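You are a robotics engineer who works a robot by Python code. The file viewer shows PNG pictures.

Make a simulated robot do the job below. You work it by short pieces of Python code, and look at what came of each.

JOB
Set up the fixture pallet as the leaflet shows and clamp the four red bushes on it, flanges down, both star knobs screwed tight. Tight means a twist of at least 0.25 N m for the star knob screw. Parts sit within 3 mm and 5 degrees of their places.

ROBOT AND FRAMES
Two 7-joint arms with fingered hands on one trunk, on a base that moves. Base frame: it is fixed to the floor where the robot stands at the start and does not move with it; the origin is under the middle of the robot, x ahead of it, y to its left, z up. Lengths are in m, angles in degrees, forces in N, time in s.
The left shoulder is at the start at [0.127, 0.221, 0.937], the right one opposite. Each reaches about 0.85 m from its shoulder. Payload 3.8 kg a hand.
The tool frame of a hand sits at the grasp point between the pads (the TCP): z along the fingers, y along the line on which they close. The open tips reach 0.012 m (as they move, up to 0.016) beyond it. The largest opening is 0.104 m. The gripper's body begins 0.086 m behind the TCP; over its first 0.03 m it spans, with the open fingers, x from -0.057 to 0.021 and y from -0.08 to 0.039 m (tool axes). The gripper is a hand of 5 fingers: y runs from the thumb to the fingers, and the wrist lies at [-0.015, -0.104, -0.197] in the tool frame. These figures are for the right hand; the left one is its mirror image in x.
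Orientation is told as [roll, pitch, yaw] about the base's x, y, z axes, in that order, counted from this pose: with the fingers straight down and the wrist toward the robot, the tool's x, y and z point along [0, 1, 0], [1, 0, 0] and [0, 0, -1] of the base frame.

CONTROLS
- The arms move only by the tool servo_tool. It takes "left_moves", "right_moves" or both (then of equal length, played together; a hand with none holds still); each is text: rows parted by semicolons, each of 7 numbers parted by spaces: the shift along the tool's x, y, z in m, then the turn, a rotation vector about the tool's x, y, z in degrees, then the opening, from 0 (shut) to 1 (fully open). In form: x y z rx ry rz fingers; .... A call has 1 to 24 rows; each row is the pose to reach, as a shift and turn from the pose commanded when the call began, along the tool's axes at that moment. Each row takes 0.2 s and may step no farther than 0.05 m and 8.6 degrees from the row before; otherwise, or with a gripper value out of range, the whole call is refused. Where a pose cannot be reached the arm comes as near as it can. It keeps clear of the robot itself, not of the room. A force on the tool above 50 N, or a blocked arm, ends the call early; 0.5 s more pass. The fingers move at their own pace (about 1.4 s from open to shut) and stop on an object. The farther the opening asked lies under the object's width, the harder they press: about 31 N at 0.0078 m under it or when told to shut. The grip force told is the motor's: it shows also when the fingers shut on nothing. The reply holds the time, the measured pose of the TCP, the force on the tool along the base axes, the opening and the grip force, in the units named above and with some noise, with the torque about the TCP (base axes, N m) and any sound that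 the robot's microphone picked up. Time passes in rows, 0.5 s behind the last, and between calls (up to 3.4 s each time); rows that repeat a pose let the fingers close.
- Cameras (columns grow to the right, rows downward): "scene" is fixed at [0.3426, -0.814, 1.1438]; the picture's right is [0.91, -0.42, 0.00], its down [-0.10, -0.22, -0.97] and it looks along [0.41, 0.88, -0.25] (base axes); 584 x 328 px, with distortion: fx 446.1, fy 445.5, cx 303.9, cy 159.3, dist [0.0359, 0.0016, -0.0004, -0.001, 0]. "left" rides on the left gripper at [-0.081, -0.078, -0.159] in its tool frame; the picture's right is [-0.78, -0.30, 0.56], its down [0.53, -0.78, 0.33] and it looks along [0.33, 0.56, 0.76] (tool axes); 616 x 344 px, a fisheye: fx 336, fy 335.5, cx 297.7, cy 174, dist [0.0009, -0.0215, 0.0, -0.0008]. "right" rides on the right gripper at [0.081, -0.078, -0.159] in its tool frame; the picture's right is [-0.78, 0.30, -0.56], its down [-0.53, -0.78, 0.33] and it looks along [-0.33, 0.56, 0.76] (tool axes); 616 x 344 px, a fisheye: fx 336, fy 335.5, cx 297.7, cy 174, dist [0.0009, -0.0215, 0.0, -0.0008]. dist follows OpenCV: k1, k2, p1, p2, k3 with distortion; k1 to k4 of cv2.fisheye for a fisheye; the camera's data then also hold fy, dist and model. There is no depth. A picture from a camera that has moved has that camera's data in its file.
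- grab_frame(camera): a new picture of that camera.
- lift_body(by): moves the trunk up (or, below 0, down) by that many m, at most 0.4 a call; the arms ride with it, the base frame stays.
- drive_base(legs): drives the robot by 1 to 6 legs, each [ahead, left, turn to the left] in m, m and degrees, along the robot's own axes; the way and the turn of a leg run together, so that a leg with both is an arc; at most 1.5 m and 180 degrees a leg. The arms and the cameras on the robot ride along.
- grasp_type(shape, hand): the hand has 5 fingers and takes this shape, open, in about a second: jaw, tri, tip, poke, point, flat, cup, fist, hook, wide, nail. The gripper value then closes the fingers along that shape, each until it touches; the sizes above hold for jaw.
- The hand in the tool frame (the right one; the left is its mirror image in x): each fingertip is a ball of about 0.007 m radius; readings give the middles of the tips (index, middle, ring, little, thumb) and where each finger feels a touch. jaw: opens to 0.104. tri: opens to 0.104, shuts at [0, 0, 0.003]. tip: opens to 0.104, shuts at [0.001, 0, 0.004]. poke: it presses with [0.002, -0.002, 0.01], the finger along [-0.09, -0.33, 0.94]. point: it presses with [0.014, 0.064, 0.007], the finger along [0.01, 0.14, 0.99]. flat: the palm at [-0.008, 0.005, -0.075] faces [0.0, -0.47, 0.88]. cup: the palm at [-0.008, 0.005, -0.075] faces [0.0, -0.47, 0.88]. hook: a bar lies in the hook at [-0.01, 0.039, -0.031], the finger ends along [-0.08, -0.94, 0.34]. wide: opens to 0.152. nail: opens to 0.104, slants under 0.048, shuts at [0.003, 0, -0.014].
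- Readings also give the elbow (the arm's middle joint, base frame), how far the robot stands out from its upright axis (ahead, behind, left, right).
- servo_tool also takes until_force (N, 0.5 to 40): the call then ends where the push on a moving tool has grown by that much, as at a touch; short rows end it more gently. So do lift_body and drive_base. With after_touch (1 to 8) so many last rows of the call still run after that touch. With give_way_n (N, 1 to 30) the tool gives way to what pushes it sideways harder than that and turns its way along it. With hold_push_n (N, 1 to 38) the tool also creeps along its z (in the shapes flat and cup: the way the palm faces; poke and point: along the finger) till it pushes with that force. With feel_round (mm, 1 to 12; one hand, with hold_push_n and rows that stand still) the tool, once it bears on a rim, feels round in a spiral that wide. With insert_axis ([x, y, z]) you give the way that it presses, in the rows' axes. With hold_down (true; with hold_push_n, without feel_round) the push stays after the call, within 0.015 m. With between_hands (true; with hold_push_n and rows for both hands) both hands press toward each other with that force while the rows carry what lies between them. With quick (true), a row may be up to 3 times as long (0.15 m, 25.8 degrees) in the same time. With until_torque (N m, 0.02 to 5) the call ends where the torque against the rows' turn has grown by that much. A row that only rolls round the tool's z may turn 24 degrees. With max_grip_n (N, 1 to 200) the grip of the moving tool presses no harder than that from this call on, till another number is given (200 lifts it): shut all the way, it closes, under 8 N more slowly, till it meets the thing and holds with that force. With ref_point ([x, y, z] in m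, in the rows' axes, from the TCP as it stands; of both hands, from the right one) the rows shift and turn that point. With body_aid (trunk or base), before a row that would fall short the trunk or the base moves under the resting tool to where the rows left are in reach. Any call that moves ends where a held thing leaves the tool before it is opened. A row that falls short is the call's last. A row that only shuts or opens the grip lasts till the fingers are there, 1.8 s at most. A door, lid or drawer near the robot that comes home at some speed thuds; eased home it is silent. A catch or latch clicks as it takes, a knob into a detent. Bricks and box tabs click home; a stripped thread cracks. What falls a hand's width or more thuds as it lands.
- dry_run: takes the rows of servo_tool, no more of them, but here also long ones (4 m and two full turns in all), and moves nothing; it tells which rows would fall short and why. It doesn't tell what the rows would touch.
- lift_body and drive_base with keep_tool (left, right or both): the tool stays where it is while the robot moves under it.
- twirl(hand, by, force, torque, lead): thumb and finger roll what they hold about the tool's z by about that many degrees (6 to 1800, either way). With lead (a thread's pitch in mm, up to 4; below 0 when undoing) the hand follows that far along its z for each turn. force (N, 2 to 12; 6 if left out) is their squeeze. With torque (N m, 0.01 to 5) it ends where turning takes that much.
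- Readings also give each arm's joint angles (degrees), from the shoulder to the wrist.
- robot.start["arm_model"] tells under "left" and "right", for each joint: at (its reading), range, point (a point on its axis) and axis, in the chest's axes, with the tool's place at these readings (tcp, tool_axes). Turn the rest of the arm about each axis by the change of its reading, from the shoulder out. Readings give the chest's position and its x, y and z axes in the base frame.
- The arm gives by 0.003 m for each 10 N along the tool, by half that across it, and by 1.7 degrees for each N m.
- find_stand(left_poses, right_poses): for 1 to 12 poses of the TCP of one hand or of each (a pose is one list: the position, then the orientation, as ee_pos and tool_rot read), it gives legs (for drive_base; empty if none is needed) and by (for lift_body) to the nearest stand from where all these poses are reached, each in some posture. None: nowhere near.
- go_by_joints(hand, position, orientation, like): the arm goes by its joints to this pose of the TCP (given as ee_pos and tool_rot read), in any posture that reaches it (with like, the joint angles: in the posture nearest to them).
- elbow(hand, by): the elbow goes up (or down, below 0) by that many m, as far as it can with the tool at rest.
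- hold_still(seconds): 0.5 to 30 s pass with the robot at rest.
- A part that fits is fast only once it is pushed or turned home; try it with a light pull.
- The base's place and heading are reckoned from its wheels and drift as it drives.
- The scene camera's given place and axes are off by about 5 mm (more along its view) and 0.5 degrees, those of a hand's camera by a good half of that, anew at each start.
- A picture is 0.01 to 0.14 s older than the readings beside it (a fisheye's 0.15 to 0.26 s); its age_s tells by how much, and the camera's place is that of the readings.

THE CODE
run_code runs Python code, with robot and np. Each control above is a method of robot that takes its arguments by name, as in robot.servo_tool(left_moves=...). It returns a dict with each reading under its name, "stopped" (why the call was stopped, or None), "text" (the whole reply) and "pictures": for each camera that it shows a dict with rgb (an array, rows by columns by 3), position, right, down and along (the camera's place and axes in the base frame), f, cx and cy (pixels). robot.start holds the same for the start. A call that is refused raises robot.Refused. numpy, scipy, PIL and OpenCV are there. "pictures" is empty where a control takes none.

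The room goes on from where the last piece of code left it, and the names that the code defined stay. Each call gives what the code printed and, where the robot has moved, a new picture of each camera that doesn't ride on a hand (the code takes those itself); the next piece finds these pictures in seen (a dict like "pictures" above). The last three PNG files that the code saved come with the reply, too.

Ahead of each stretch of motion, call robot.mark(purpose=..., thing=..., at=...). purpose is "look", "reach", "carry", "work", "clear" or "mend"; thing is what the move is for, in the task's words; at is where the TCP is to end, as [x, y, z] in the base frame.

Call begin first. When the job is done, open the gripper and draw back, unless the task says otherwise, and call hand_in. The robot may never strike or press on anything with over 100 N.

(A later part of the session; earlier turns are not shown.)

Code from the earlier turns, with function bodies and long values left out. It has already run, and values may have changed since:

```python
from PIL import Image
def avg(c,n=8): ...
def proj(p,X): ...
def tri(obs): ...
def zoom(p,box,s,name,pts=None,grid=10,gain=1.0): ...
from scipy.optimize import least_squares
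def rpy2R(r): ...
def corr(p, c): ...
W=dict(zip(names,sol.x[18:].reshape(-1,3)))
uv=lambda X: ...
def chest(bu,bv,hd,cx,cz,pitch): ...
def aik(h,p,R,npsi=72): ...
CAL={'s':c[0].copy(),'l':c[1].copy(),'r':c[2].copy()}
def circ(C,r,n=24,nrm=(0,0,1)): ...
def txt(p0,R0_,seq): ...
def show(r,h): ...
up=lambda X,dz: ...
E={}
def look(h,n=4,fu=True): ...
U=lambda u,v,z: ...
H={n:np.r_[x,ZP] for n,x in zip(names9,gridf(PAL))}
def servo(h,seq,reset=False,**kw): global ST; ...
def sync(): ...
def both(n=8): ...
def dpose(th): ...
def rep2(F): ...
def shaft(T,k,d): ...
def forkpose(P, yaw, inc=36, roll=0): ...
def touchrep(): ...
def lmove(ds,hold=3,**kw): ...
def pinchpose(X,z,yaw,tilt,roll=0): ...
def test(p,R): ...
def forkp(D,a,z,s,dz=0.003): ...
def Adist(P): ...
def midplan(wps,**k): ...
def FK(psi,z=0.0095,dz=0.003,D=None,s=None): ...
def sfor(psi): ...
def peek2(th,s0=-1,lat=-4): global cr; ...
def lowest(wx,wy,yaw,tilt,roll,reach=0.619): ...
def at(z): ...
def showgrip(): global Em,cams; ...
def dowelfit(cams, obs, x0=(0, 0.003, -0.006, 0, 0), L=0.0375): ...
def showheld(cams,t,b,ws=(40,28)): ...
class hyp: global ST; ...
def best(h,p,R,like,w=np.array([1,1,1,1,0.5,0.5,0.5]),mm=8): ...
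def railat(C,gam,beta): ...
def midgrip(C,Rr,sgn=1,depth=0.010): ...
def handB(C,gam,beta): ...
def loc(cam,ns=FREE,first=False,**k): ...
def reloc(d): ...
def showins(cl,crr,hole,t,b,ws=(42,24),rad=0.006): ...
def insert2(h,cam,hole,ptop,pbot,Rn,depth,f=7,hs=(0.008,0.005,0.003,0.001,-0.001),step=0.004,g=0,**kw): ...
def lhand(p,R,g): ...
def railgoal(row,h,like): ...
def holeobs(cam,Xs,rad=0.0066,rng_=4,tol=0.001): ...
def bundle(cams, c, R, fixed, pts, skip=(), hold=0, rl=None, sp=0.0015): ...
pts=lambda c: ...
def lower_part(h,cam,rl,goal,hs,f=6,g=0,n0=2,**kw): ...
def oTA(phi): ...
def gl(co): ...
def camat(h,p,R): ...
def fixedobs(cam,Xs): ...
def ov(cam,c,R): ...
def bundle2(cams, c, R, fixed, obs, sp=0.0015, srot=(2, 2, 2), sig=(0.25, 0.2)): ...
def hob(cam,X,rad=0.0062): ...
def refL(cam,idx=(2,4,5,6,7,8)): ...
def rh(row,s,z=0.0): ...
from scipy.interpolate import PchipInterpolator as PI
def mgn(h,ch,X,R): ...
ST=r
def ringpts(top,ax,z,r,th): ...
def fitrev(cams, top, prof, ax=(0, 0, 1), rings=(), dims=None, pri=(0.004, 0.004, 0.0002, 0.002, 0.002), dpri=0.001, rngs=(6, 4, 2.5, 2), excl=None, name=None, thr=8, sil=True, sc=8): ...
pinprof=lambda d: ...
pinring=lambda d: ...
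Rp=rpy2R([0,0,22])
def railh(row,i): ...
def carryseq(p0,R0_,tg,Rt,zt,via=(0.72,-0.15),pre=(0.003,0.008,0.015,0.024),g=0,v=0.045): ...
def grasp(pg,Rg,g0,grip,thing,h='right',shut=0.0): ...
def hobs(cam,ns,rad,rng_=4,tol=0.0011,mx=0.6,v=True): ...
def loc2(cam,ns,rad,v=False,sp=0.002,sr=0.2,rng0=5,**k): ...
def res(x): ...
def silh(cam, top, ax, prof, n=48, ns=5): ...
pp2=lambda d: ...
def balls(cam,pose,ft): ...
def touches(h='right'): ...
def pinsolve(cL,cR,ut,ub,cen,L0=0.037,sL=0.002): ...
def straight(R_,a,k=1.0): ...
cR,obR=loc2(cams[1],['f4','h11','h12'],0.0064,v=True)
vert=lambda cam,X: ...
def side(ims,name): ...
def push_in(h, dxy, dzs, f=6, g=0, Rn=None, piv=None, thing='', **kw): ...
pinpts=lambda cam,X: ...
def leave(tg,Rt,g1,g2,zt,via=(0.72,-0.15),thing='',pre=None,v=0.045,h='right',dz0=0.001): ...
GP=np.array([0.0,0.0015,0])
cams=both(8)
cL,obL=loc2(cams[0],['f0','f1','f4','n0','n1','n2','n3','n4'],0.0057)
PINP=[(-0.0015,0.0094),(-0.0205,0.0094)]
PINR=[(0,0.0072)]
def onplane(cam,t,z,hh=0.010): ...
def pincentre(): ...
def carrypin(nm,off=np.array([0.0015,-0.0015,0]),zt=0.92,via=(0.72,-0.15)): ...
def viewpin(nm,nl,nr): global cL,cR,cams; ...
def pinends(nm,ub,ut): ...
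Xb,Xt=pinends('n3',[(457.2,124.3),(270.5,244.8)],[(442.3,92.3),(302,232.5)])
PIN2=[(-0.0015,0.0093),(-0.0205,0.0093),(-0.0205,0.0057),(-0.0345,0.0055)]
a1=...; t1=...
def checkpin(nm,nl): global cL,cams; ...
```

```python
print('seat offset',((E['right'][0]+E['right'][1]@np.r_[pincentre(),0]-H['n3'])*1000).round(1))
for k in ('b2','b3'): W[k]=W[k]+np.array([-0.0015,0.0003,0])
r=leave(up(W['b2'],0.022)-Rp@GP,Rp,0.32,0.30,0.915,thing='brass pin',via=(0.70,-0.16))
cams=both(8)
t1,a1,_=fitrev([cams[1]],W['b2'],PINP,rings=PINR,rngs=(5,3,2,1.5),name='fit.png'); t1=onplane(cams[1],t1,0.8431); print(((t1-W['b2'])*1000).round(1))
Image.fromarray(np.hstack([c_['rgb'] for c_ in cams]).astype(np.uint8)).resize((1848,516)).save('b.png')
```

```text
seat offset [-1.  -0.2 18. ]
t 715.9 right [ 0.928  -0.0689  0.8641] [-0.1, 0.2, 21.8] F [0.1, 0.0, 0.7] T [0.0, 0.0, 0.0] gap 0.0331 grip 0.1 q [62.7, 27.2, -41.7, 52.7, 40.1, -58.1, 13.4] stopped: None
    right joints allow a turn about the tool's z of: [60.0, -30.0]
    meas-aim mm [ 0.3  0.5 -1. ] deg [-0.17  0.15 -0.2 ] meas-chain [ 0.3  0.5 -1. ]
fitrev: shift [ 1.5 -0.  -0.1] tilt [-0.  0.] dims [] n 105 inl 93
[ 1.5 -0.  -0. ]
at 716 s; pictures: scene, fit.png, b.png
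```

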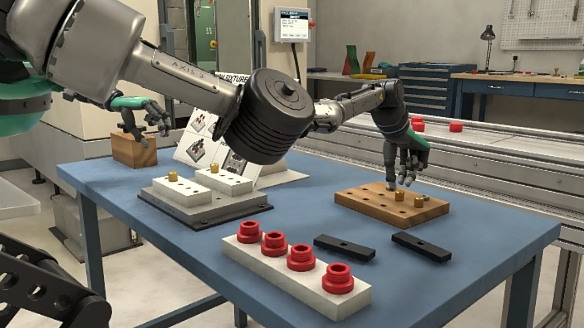

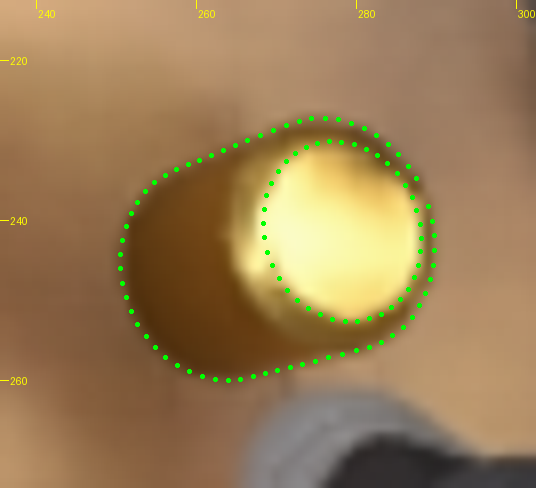

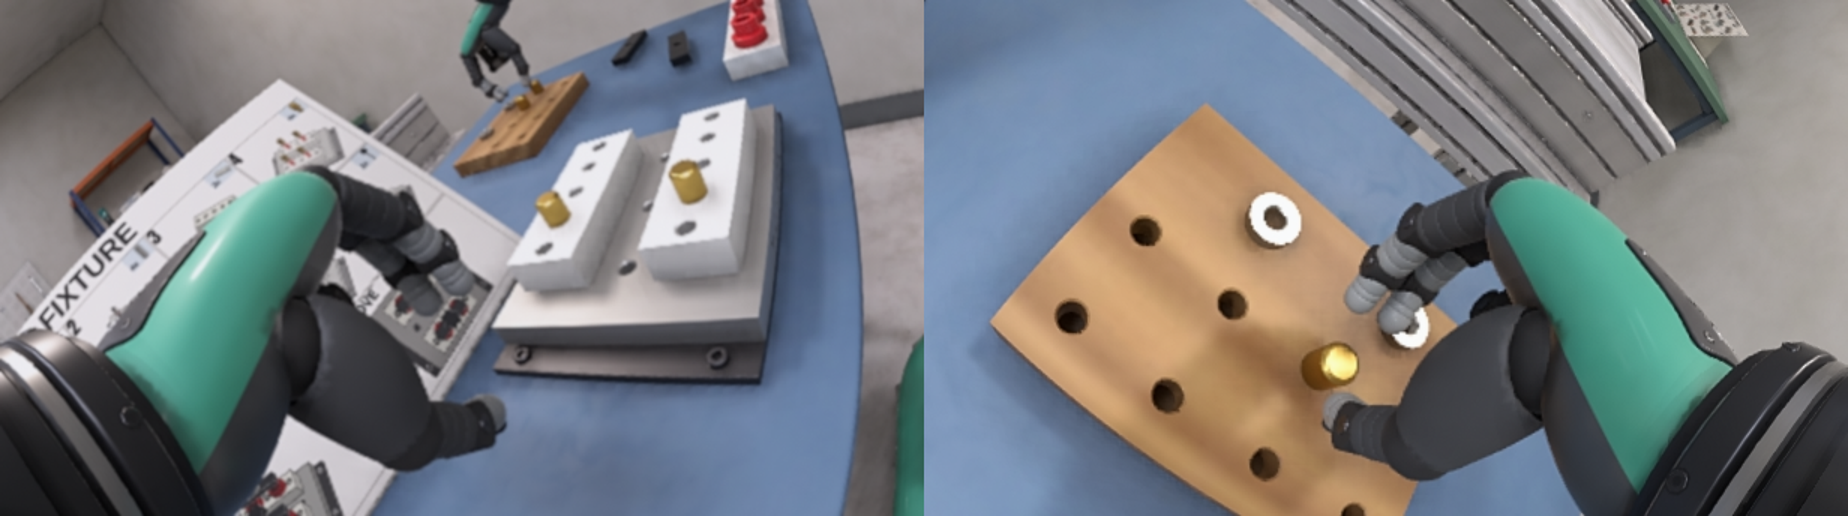

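```python
cW1=cams[1]
r=grasp(up(t1,-0.0045)-Rp@GP,Rp,0.30,10,'brass pin'); tc=touches()
if tc is not None and len(tc)==3 and ST['right_gripper_force']>4:
    carrypin('f1',off=np.array([0,-0.0005,0.001]),zt=0.915,via=(0.74,-0.18))
    viewpin('f1',['f2','f4','n0','n1','n4'],['f2','f4','h12','h11','h10'])
```

```text
t 718.7 right [ 0.9289 -0.0702  0.8377] [-0.1, 0.1, 21.8] F [1.5, 0.4, 0.0] T [0.0, 0.01, 0.01] gap 0.012 grip 8.3 q [61.5, 25.8, -41.8, 49.1, 39.8, -54.4, 12.1] stopped: None
    right_touch: [[0.0054, 0.0073, 0.0045], [-0.0057, 0.009, 0.0048], -, -, [0.0, -0.0086, 0.0031]]
    right joints allow a turn about the tool's z of: [60.0, -30.0]
    meas-aim mm [-0.3 -0.7 -0.9] deg [-0.13  0.06 -0.2 ] meas-chain [ 0.1  1.2 -1.6]
[[0.0096, 0.011, 0.0034], [-0.0091, 0.013, 0.0042], [-0.0257, -0.0069, -0.0602], [-0.0359, -0.0071, -0.0656], [0.0007, -0.0142, 0.0029]]
16 every row is in reach
t 722.4 right [0.6167 0.1323 0.8897] [0.1, 0.1, 22.0] F [0.8, 0.1, -1.0] T [-0.02, 0.02, -0.04] gap 0.0114 grip 9.8 q [50.9, 15.7, -60.0, 103.7, 15.0, -93.8, 61.0] stopped: None
    right_touch: [[0.0051, 0.007, 0.0039], [-0.0079, 0.008, 0.0041], -, -, [0.0005, -0.0095, 0.0032]]
    right joints allow a turn about the tool's z of: [40.0, -180.0]
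    meas-aim mm [-0.5 -3.8 -0.9] deg [ 0.06  0.13 -0.  ] meas-chain [ 0.4 -1.3 -1.7]
[[0.0096, 0.011, 0.0034], [-0.0099, 0.0123, 0.0039], [-0.0246, -0.0044, -0.0664], [-0.0366, -0.005, -0.0695], [0.0007, -0.0142, 0.0029]] [ 0.4172 -0.3703  0.9959]
pnp: tool shift mm [-1.   2.3  0.3] rms px 0.28
pnp: tool shift mm [-1.1  2.3  0.3] rms px 0.28
pnp: tool shift mm [-0.2  0.5  6.6] rms px 0.47
   f2 [0.2 0.4] 6.4 0.17 40 
   f4 [0.3 0.1] 6.3 0.12 40 
   h12 [-0.  -0.6] 6.9 0.14 40 
   h11 [-0.4 -0.2] 6.4 0.2 40 
   h10 [-0.2  0.2] 6.3 0.22 40 
pnp: tool shift mm [-0.1  0.5  6.5] rms px 0.45
at 722 s; pictures: scene, z0.png
```

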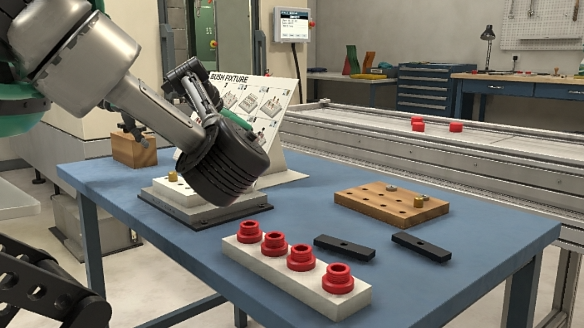

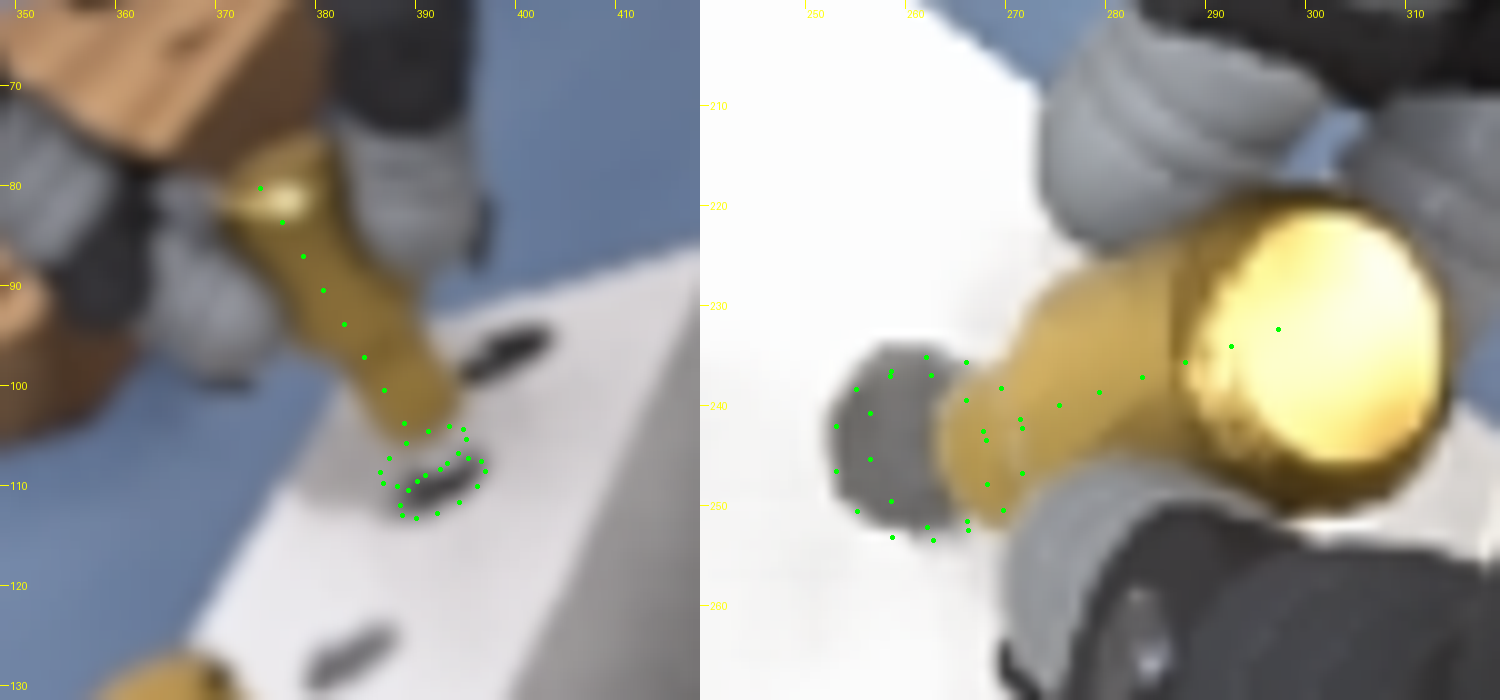

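```python
Xb,Xt=pinends('f1',[(389.7,102.8),(271.3,244.9)],[(376,78.3),(303,234.4)])
d=H['f1']-Xb; hb=Xb[2]-H['f1'][2]
if np.linalg.norm(d[:2])<0.006:
    r=push_in('right',d,np.r_[0.002,hb-0.003,hb-0.001,hb+np.array([0.002,0.006,0.010,0.014,0.018])],f=5,thing='brass pin')
    checkpin('f1',['f2','f4','n0','n1','n4'])
```

```text
bottom [ 1.2 -2.9  9.5] top [ 1.3 -3.6 45.4] [[-0.0, 0.0], [-0.0, 0.0]] [[-0.6, 0.2], [-0.1, 1.3]]
t 724.6 right [0.6156 0.1382 0.8692] [0.1, -0.4, 22.2] F [0.2, 0.1, 0.6] T [0.01, -0.1, 0.01] gap 0.0085 grip 10.0 q [49.2, 15.6, -61.2, 102.1, 12.9, -91.0, 61.7] stopped: stopped in row 8 (right hand): the force on the tool changed by as much as was asked; the commanded pose now lies on the row's line, as far along as the tool got
    right_touch: [[0.006, 0.0061, 0.0085], [-0.0062, 0.0103, 0.0108], -, -, [-0.0002, -0.0074, 0.0022]]
    right joints allow a turn about the tool's z of: [40.0, -170.0]
    stopped in row 8 (right hand): the force on the tool changed by as much as was asked; the commanded pose now lies on the row's line, as far along as the tool got
    meas-aim mm [1.3 0.2 7.2] deg [ 0.14 -0.43  0.2 ] meas-chain None
went down mm 20.34045369623683
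pnp: tool shift mm [ 0.4  1.5 -0.5] rms px 0.25
pnp: tool shift mm [ 0.4  1.4 -0.5] rms px 0.25
at 725 s; pictures: scene, z0.png
```

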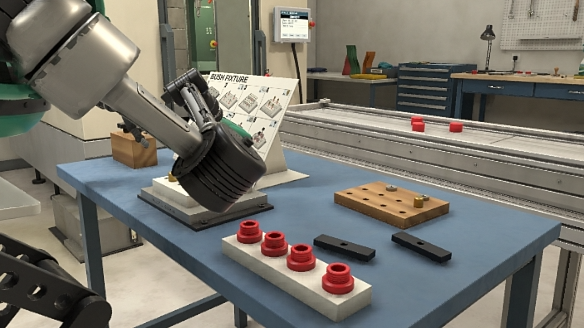

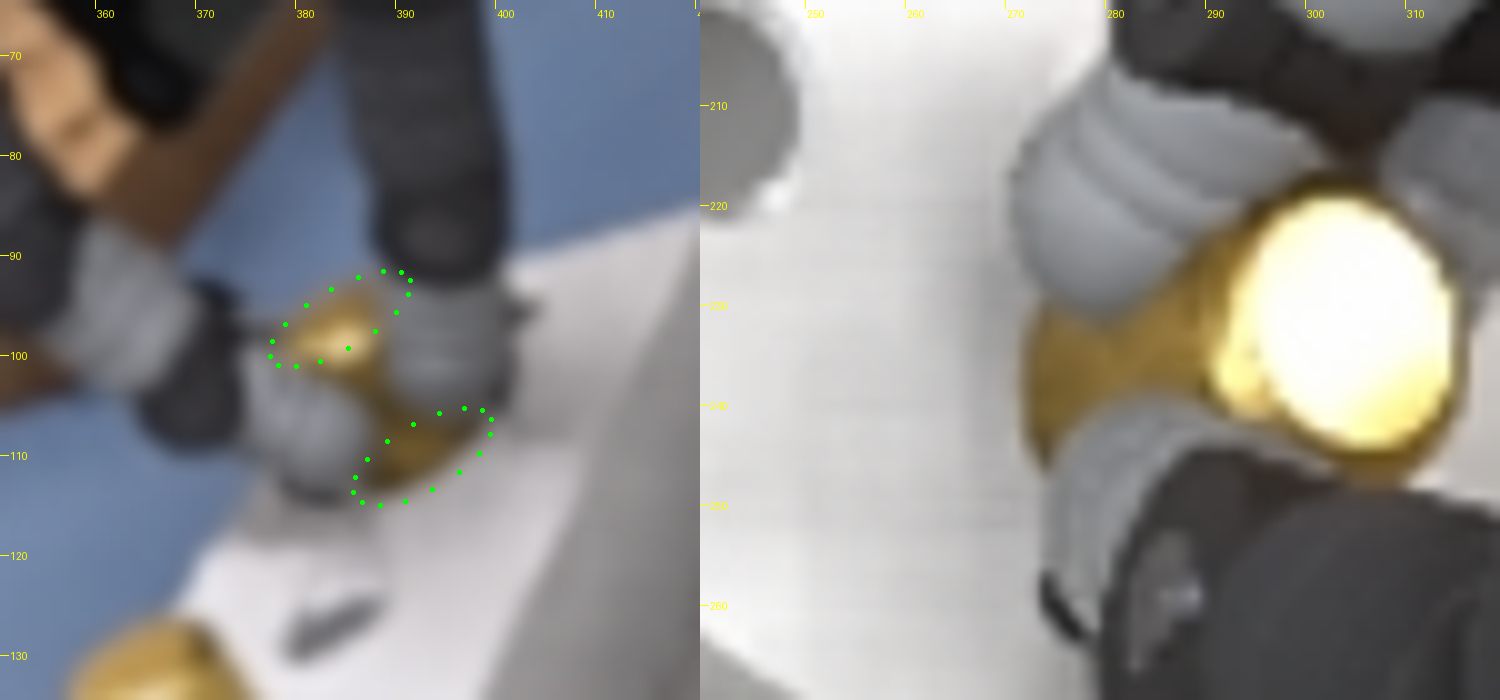

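```python
W['b3']=W['b3']+np.array([0.001,0,0])
r=leave(up(W['b3'],0.022)-Rp@GP,Rp,0.32,0.30,0.905,thing='brass pin',via=(0.72,-0.19))
cams=both(8)
t1,a1,_=fitrev([cams[1]],W['b3'],PINP,rings=PINR,rngs=(5,3,2,1.5),name='fit.png'); t1=onplane(cams[1],t1,0.8431); print(((t1-W['b3'])*1000).round(1))
Image.fromarray(np.hstack([c_['rgb'] for c_ in cams]).astype(np.uint8)).resize((1848,516)).save('b.png'); cW2=cams[1]
```

```text
t 728.1 right [ 0.939  -0.1179  0.8628] [0.1, 0.4, 22.0] F [-0.3, -0.4, -0.1] T [0.02, 0.01, -0.01] gap 0.0324 grip 0.0 q [61.7, 30.9, -38.6, 51.4, 44.2, -57.4, 6.7] stopped: None
    right joints allow a turn about the tool's z of: [60.0, -30.0]
    meas-aim mm [-1.3 -0.2 -2.3] deg [-0.06  0.41 -0.  ] meas-chain [-1.3 -0.2 -2.3]
fitrev: shift [ 0.4 -1.5 -0. ] tilt [0. 0.] dims [] n 105 inl 97
[ 0.4 -1.5 -0. ]
at 728 s; pictures: scene, fit.png, b.png
```

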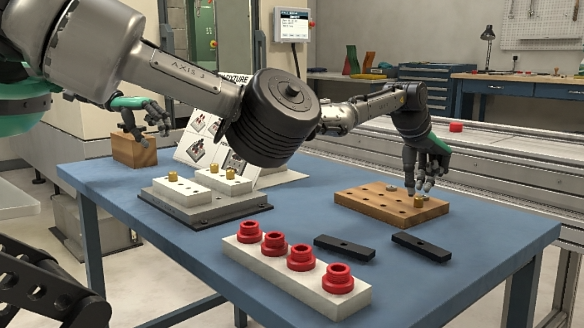

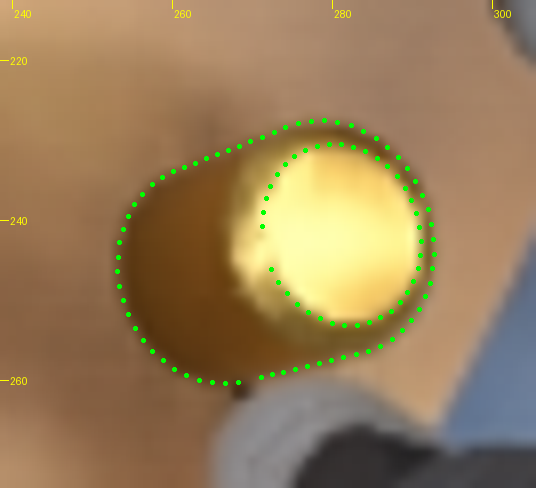

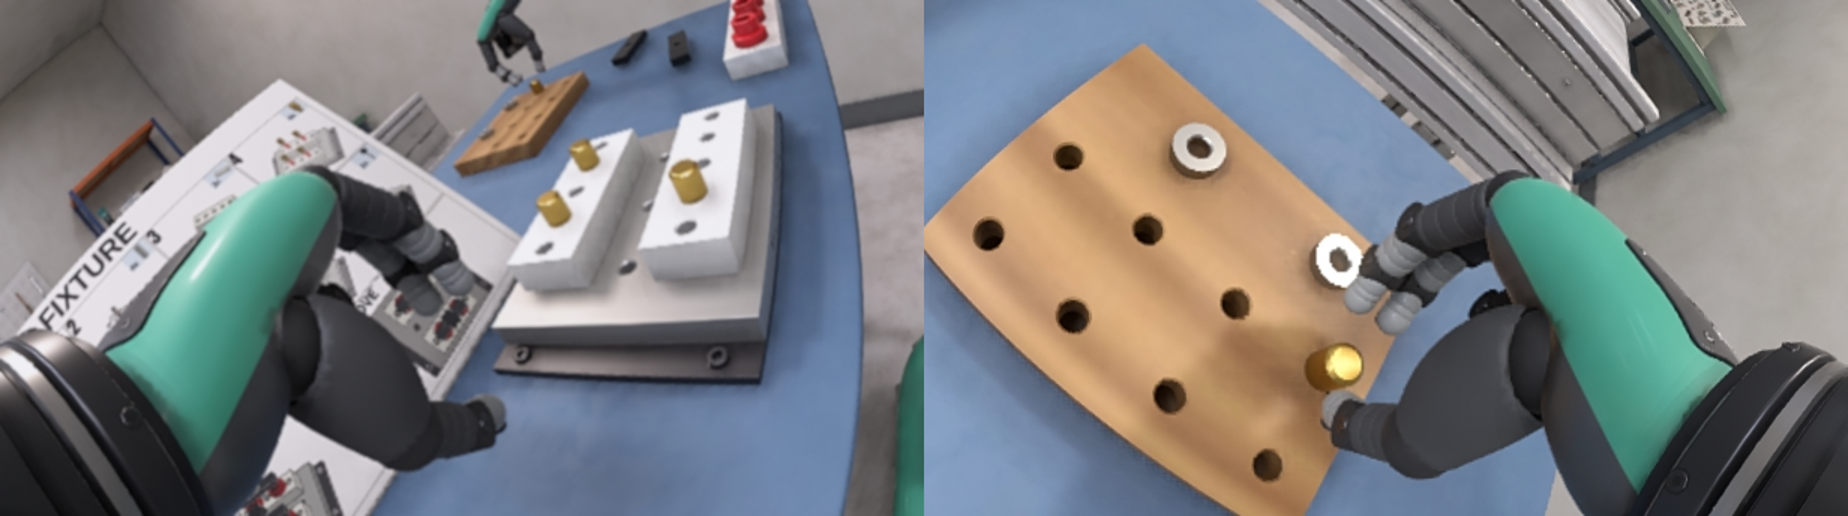

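```python
r=grasp(up(t1,-0.0045)-Rp@GP,Rp,0.30,10,'brass pin'); tc=touches()
if tc is not None and len(tc)==3 and ST['right_gripper_force']>4:
    carrypin('n1',off=np.array([-0.001,0.001,0.001]),zt=0.918,via=(0.66,-0.19))
    viewpin('n1',['f2','f4','n0','n4'],['n2','n4','h12','h11','f2','f4'])
```

```text
t 730.9 right [ 0.9413 -0.1198  0.839 ] [-0.1, 0.2, 22.0] F [0.3, -0.9, 0.3] T [-0.01, 0.01, 0.0] gap 0.0127 grip 7.1 q [60.4, 30.0, -38.7, 48.8, 43.8, -53.9, 5.6] stopped: None
    right_touch: [[0.0061, 0.0091, 0.0034], [-0.0047, 0.0079, 0.0045], -, -, [0.0005, -0.0088, 0.0024]]
    right joints allow a turn about the tool's z of: [60.0, -30.0]
    meas-aim mm [ 0.6 -0.6  0.4] deg [-0.17  0.15  0.  ] meas-chain [-0.4  0.9 -2.3]
[[0.0093, 0.0128, 0.0037], [-0.0083, 0.0118, 0.004], [-0.0254, -0.0072, -0.059], [-0.0365, -0.0077, -0.0662], [0.0003, -0.0141, 0.0037]]
18 every row is in reach
t 735.1 right [0.5178 0.1039 0.8916] [-0.1, 0.2, 22.0] F [-0.9, 0.3, -0.9] T [0.02, 0.03, -0.01] gap 0.0115 grip 10.0 q [44.8, 17.3, -66.2, 120.9, 9.0, -105.8, 69.4] stopped: None
    right_touch: [[0.0074, 0.0084, 0.0045], [-0.0051, 0.007, 0.0037], -, -, [0.0005, -0.0091, 0.0027]]
    right joints allow a turn about the tool's z of: [10.0, -250.0]
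    meas-aim mm [ 0.2 -1.2  1. ] deg [-0.17  0.15  0.  ] meas-chain [-0.2  0.2  0.7]
[[0.0099, 0.0122, 0.0041], [-0.0093, 0.0116, 0.0038], [-0.0254, -0.0042, -0.0655], [-0.0368, -0.0057, -0.0699], [0.0007, -0.0146, 0.0027]] [ 0.3915 -0.3806  0.9706]
pnp: tool shift mm [ 0.6  0.6 -0.8] rms px 0.12
pnp: tool shift mm [ 0.5  0.8 -1. ] rms px 0.23
pnp: tool shift mm [-0.4 -0.1 -1.6] rms px 0.31
   n2 [0.1 0.2] 6.5 0.2 40 
   n4 [-0.3 -0. ] 6.5 0.19 37 
   h12 [ 0.2 -0.4] 6.9 0.21 40 
   h11 [ 0.1 -0.2] 6.7 0.25 40 
   f2 [-0.3  0.2] 6.2 0.2 40 
   f4 [0.5 0.3] 6.3 0.18 40 
pnp: tool shift mm [-0.4 -0.  -1.7] rms px 0.31
at 735 s; pictures: scene, z0.png
```

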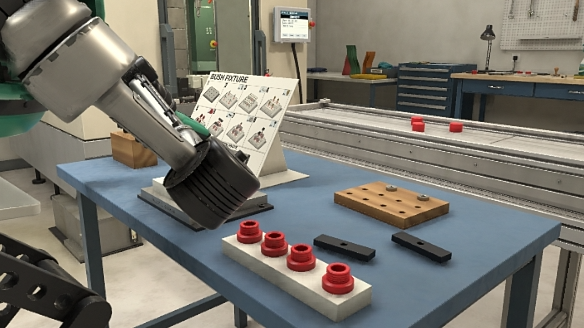

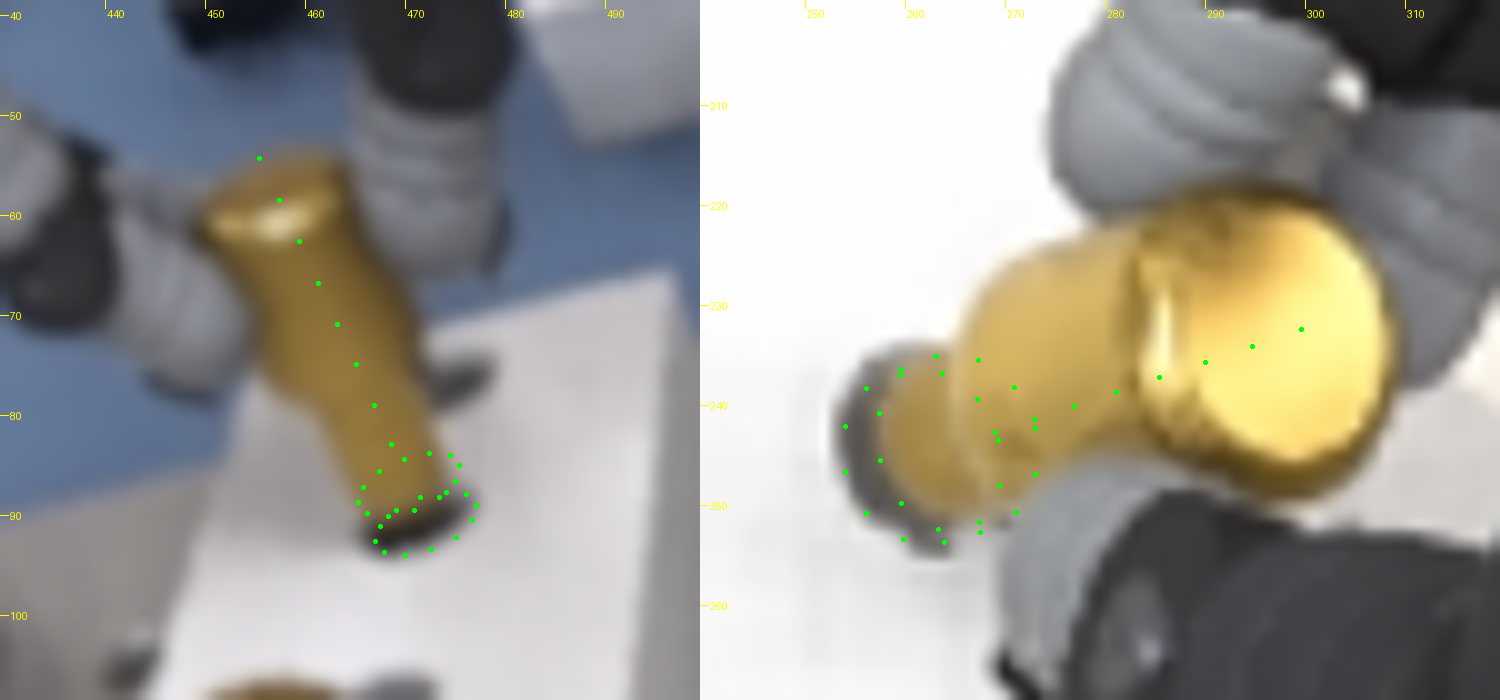

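```python
Xb,Xt=pinends('n1',[(469.3,87.3),(265.3,243.0)],[(456.8,57.8),(298.5,232)])
d=H['n1']-Xb; hb=Xb[2]-H['n1'][2]
if np.linalg.norm(d[:2])<0.004:
    r=push_in('right',d,np.r_[max(0,hb-0.003),hb-0.001,hb+np.array([0.002,0.006,0.010,0.014,0.018])],f=5,thing='brass pin')
    checkpin('n1',['f2','f4','n4'])
```

```text
bottom [0.8 0.6 5. ] top [ 1.7 -0.8 40.7] [[0.3, 0.0], [0.2, -0.5]] [[-0.7, -0.1], [-0.6, 1.1]]
t 737.0 right [0.5169 0.1022 0.8761] [-0.4, 0.1, 21.9] F [1.8, -2.4, -1.7] T [-0.02, -0.05, -0.03] gap 0.0105 grip 10.3 q [44.0, 18.4, -67.9, 120.2, 8.2, -103.7, 70.5] stopped: stopped in row 7 (right hand): the force on the tool changed by as much as was asked; the commanded pose now lies on the row's line, as far along as the tool got
    right_touch: [[0.0077, 0.0102, 0.0029], [-0.0055, 0.0064, 0.0099], -, -, [0.0017, -0.0068, 0.0024]]
    right joints allow a turn about the tool's z of: [20.0, -250.0]
    stopped in row 7 (right hand): the force on the tool changed by as much as was asked; the commanded pose now lies on the row's line, as far along as the tool got
    meas-aim mm [-0.5 -2.6  6.1] deg [-0.2   0.09 -0.01] meas-chain None
went down mm 16.82827047988933
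pnp: tool shift mm [ 0.2  0.5 -2.1] rms px 0.26
pnp: tool shift mm [-0.   0.5 -1.9] rms px 0.26
at 737 s; pictures: scene, z0.png
```

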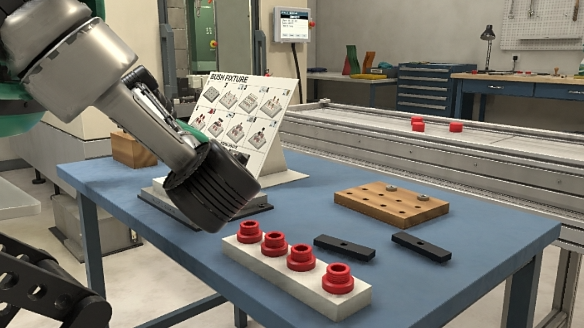

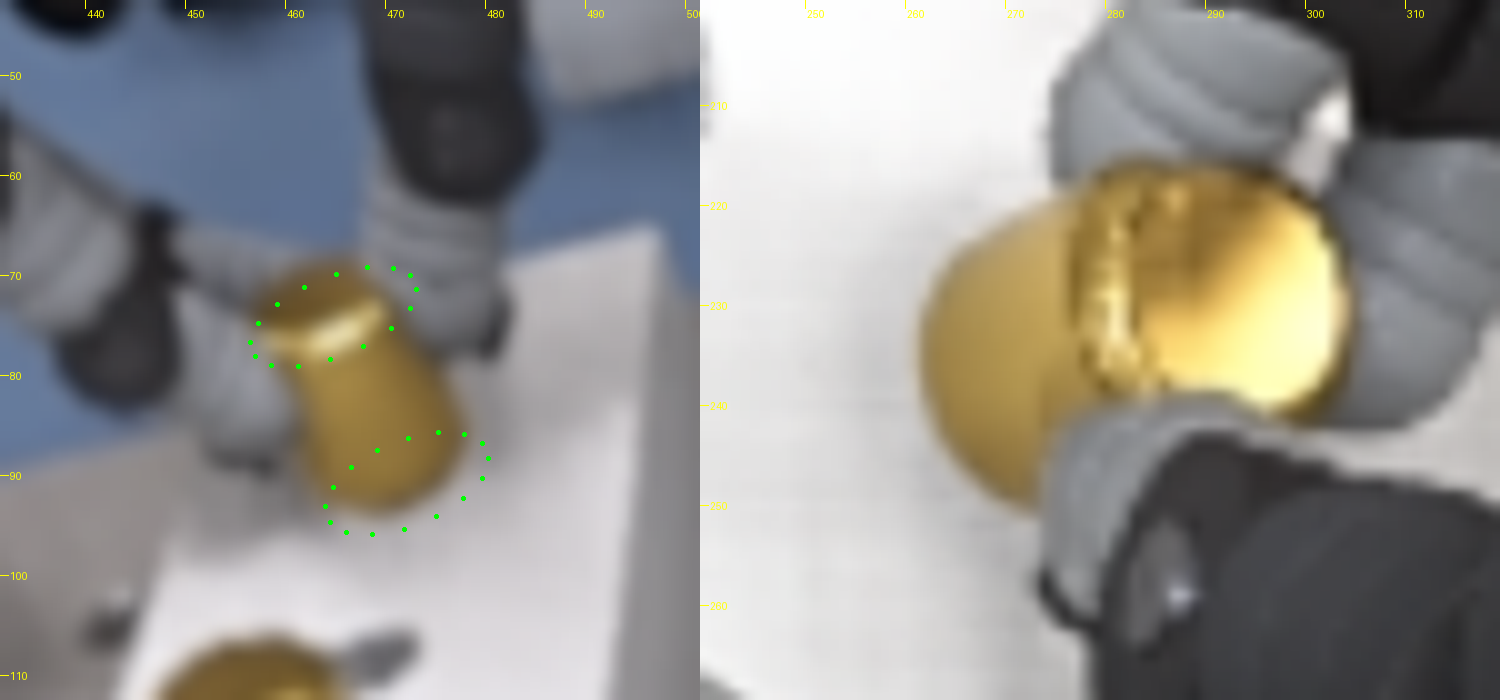

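```python
TS=[0,0.05,0.267,0.342,0.457]; fxs=PI(TS,[0.122,0.090,0.001,-0.022,-0.05]); fzs=PI(TS,[0.89,0.954,1.197,1.272,1.386]); fps=PI(TS,[30.9,24.5,5.4,2.1,0])
TR={'u0':(up(W['u0'],0.055),),'u0l':(W['u0'],),'u1':(up(W['u1'],0.055),),'u3':(up(W['u3'],0.055),),'mid':(U(0.53,-0.2,0.915),),'st0':(W['st0'],),'st1':(W['st1'],),'n3':(up(H['n3'],0.02),),'n1':(up(H['n1'],0.06),),'f3':(up(H['f3'],0.02),)}
for s_ in (0.32,0.342,0.36,0.38):
    ch=chest(0.141,-0.12,22.1,float(fxs(s_)),float(fzs(s_)),float(fps(s_)))
    for y_ in (17,25,35): print(s_,y_,{k:int(mgn('right',ch,X[0],rpy2R([0,0,y_]))[0]) for k,X in TR.items()},'left',int(max(aik('left',ch[1].T@(E['left'][0]-ch[0]),ch[1].T@E['left'][1])[2])))
print(ST['trunk travel left (down, up)'])
```

```text
0.32 17 {'u0': 2, 'u0l': 9, 'u1': 2, 'u3': 13, 'mid': 11, 'st0': 37, 'st1': 52, 'n3': 28, 'n1': 28, 'f3': 28} left 48
0.32 25 {'u0': 2, 'u0l': 9, 'u1': 3, 'u3': 15, 'mid': 10, 'st0': 38, 'st1': 52, 'n3': 31, 'n1': 27, 'f3': 31} left 48
0.32 35 {'u0': 3, 'u0l': 10, 'u1': 5, 'u3': 17, 'mid': 10, 'st0': 41, 'st1': 53, 'n3': 36, 'n1': 26, 'f3': 34} left 48
0.342 17 {'u0': 6, 'u0l': 13, 'u1': 6, 'u3': 16, 'mid': 14, 'st0': 41, 'st1': 48, 'n3': 28, 'n1': 30, 'f3': 27} left 53
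0.342 25 {'u0': 6, 'u0l': 14, 'u1': 7, 'u3': 18, 'mid': 13, 'st0': 43, 'st1': 48, 'n3': 32, 'n1': 30, 'f3': 30} left 53
0.342 35 {'u0': 7, 'u0l': 14, 'u1': 9, 'u3': 15, 'mid': 13, 'st0': 45, 'st1': 50, 'n3': 36, 'n1': 29, 'f3': 33} left 53
0.36 17 {'u0': 9, 'u0l': 17, 'u1': 9, 'u3': 18, 'mid': 17, 'st0': 45, 'st1': 46, 'n3': 29, 'n1': 31, 'f3': 26} left 56
0.36 25 {'u0': 9, 'u0l': 17, 'u1': 10, 'u3': 19, 'mid': 16, 'st0': 47, 'st1': 47, 'n3': 32, 'n1': 33, 'f3': 28} left 56
0.36 35 {'u0': 10, 'u0l': 18, 'u1': 12, 'u3': 14, 'mid': 16, 'st0': 49, 'st1': 48, 'n3': 35, 'n1': 31, 'f3': 31} left 56
0.38 17 {'u0': 12, 'u0l': 21, 'u1': 13, 'u3': 21, 'mid': 20, 'st0': 47, 'st1': 42, 'n3': 29, 'n1': 33, 'f3': 24} left 61
0.38 25 {'u0': 13, 'u0l': 21, 'u1': 14, 'u3': 14, 'mid': 20, 'st0': 46, 'st1': 44, 'n3': 32, 'n1': 36, 'f3': 27} left 61
0.38 35 {'u0': 14, 'u0l': 22, 'u1': 15, 'u3': 7, 'mid': 20, 'st0': 46, 'st1': 46, 'n3': 35, 'n1': 35, 'f3': 30} left 61
[-0.262, 0.194]
at 737 s; pictures: none, as the robot has not moved
```

```python
p_,R_=E['right']
robot.mark(purpose="clear",thing="brass pin",at=[float(x) for x in up(p_,0.11)])
r=servo('right',[(up(p_,0.001),R_,0.32)],reset=True)
checkpin('n1',['f2','f4','n4'])
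```

```text
t 737.7 right [0.517  0.1029 0.878 ] [-0.3, 0.1, 21.9] F [0.3, -1.5, -1.1] T [-0.05, -0.03, -0.03] gap 0.0122 grip 0.1 q [44.1, 18.2, -67.7, 120.2, 8.3, -103.8, 70.5] stopped: None
    right_touch: [-, [-0.0053, 0.0084, 0.0114], -, -, -]
    right joints allow a turn about the tool's z of: [20.0, -250.0]
    meas-aim mm [-0.1 -0.5  1.2] deg [0.03 0.06 0.02] meas-chain [-0.1 -0.5  1.2]
pnp: tool shift mm [-0.3  1.  -1.5] rms px 0.04
pnp: tool shift mm [-0.6  1.2 -1.3] rms px 0.03
at 738 s; pictures: scene, z0.png
```

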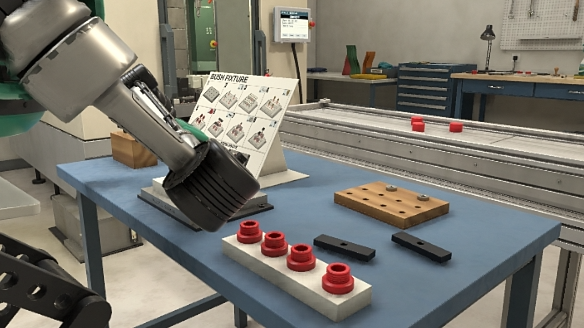

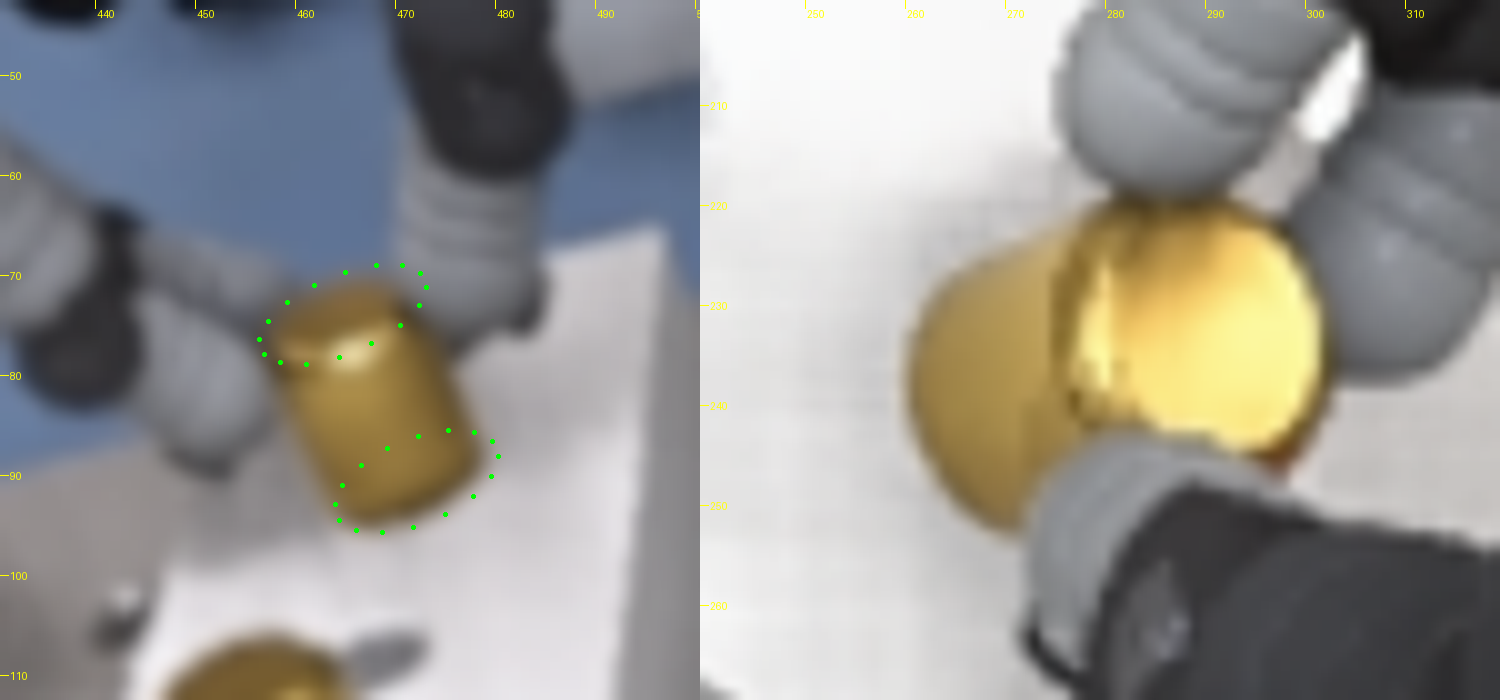

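```python
cR=look('right',2); zoom(cR,(220,170,380,320),4,'z1.png',grid=20)
```

```text
at 738 s; pictures: z1.png
```

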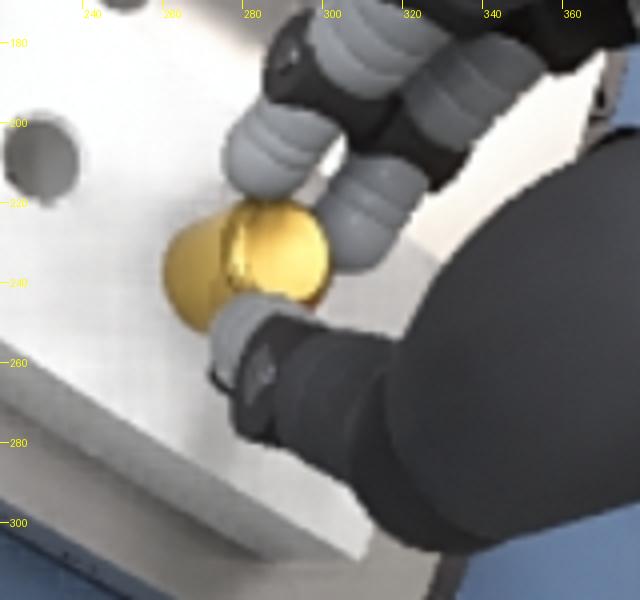

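```python
r=robot.lift_body(by=0.11,keep_tool='left'); ST=r; sync(); show(r,'right'); show(r,'left'); print(r['trunk travel left (down, up)'],r['chest position'])
cams=both(8); cU0=cams[1]
Image.fromarray(np.hstack([c_['rgb'] for c_ in cams]).astype(np.uint8)).resize((1848,516)).save('b.png')
cL,_=loc2(cams[0],['f2','f4','n0','n4','f0'],0.0057); zoom(cL,(310,50,510,240),4,'z0.png',pts=np.vstack([pinpts(cL,H[k]) for k in ('f1','f3','n1','n3')]),grid=20)
```

```text
t 740.4 right [0.5174 0.1026 0.9883] [0.1, -0.2, 22.0] F [-0.4, -0.9, 0.4] T [-0.01, -0.01, 0.01] gap 0.0347 grip 0.0 q [22.3, 7.6, -51.7, 116.6, -8.0, -100.4, 50.2] stopped: None
t 740.4 left [0.4873 0.3407 0.92  ] [-4.4, -29.9, -35.4] F [-0.3, -0.5, -0.3] T [0.0, 0.03, -0.01] gap 0.0419 grip 0.0 q [12.7, 62.7, -32.8, 85.8, 139.7, -46.3, -91.6] stopped: None
[-0.372, 0.084] [0.1465, -0.0823, 1.3018]
pnp: tool shift mm [ 0.1 -0.3 -3. ] rms px 0.23
pnp: tool shift mm [ 0.3 -0.4 -3.1] rms px 0.27
at 740 s; pictures: scene, b.png, z0.png
```

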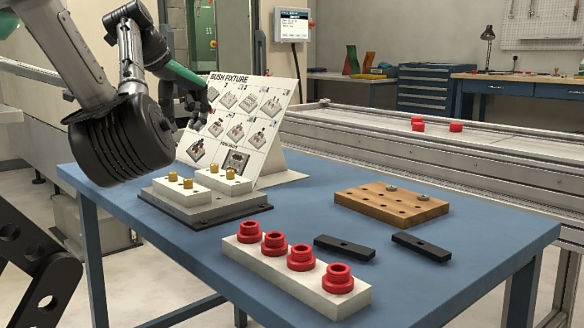

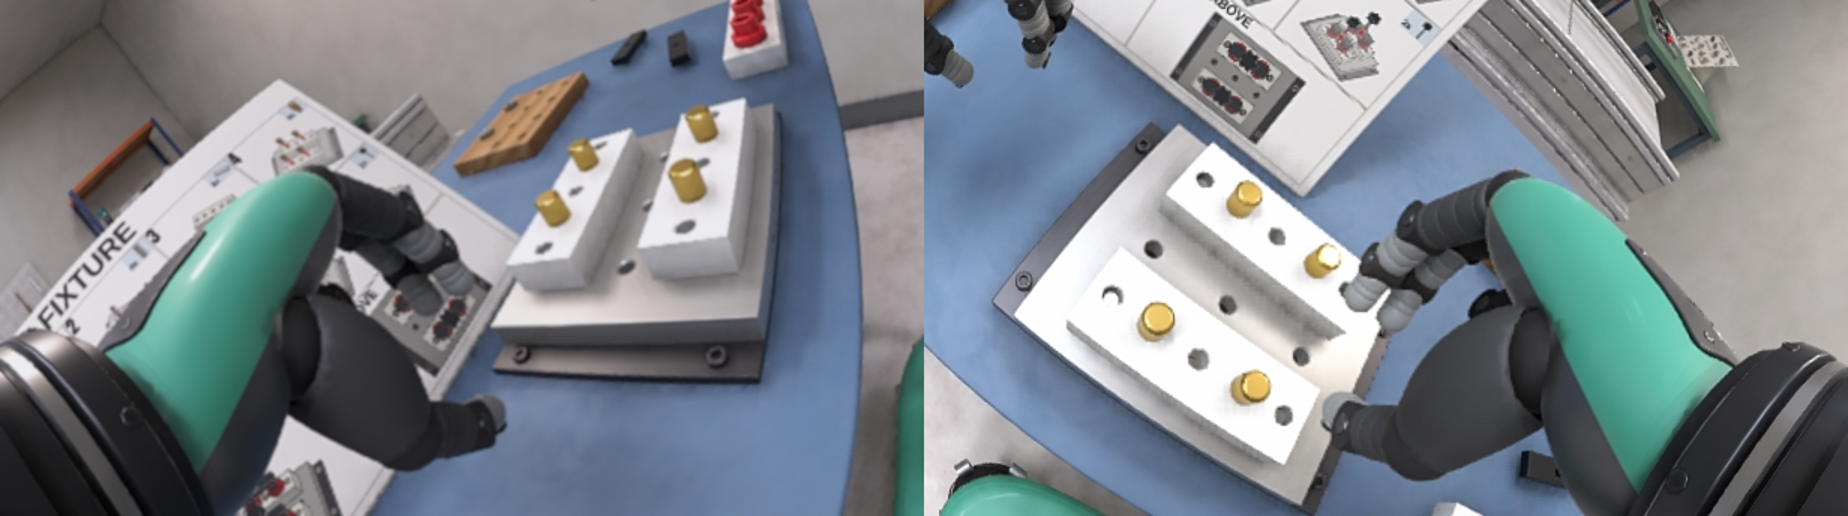

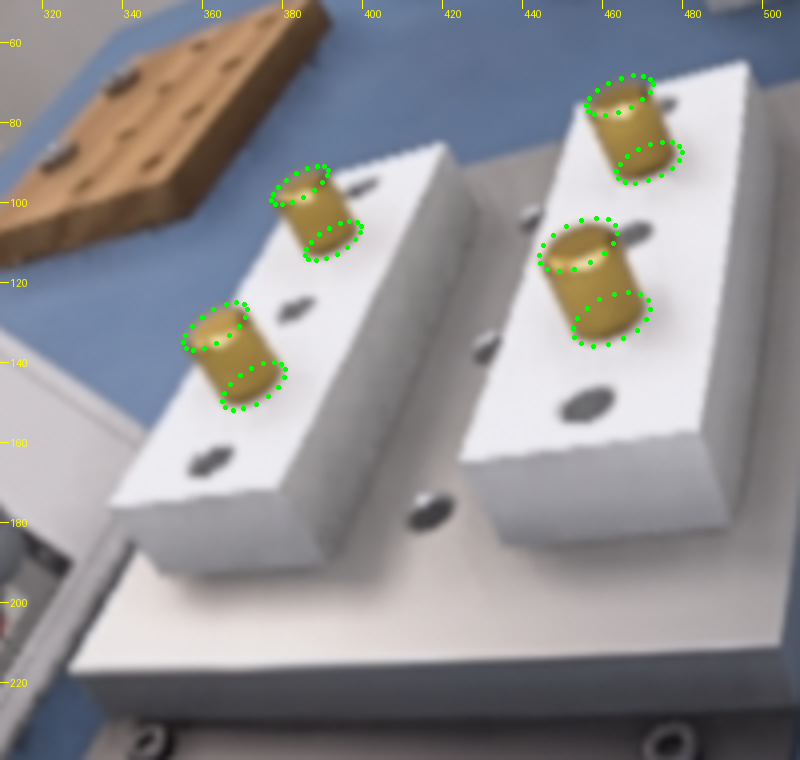

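```python
sc_=avg('scene',8); print(CAL.keys()); scc=corr(sc_,CAL['s']) if 's' in CAL else sc_
BUSH=[(0,0.016),(-0.016,0.016),(-0.016,0.021),(-0.028,0.021)]
bp=lambda cam,X,B=None:np.vstack([proj(cam,circ(up(X,z),r_,20)) for z,r_ in (B or BUSH)])
zoom(scc,(215,205,385,310),7,'z0.png',grid=10)
print([proj(scc,W[k])[0].round(1) for k in ('u0','u1','u2','u3')], scc['position'])
zoom(cL,(470,0,540,60),10,'z1.png',grid=10,pts=[proj(cL,W[k])[0] for k in ('u0','u1','u2','u3')])
```

```text
dict_keys(['s', 'l', 'r'])
[array([251.5, 221.7]), array([275.7, 232.9]), array([302.8, 245.6]), array([338.3, 265.5])] [ 0.3465 -0.81    1.1428]
at 740 s; pictures: z0.png, z1.png
```

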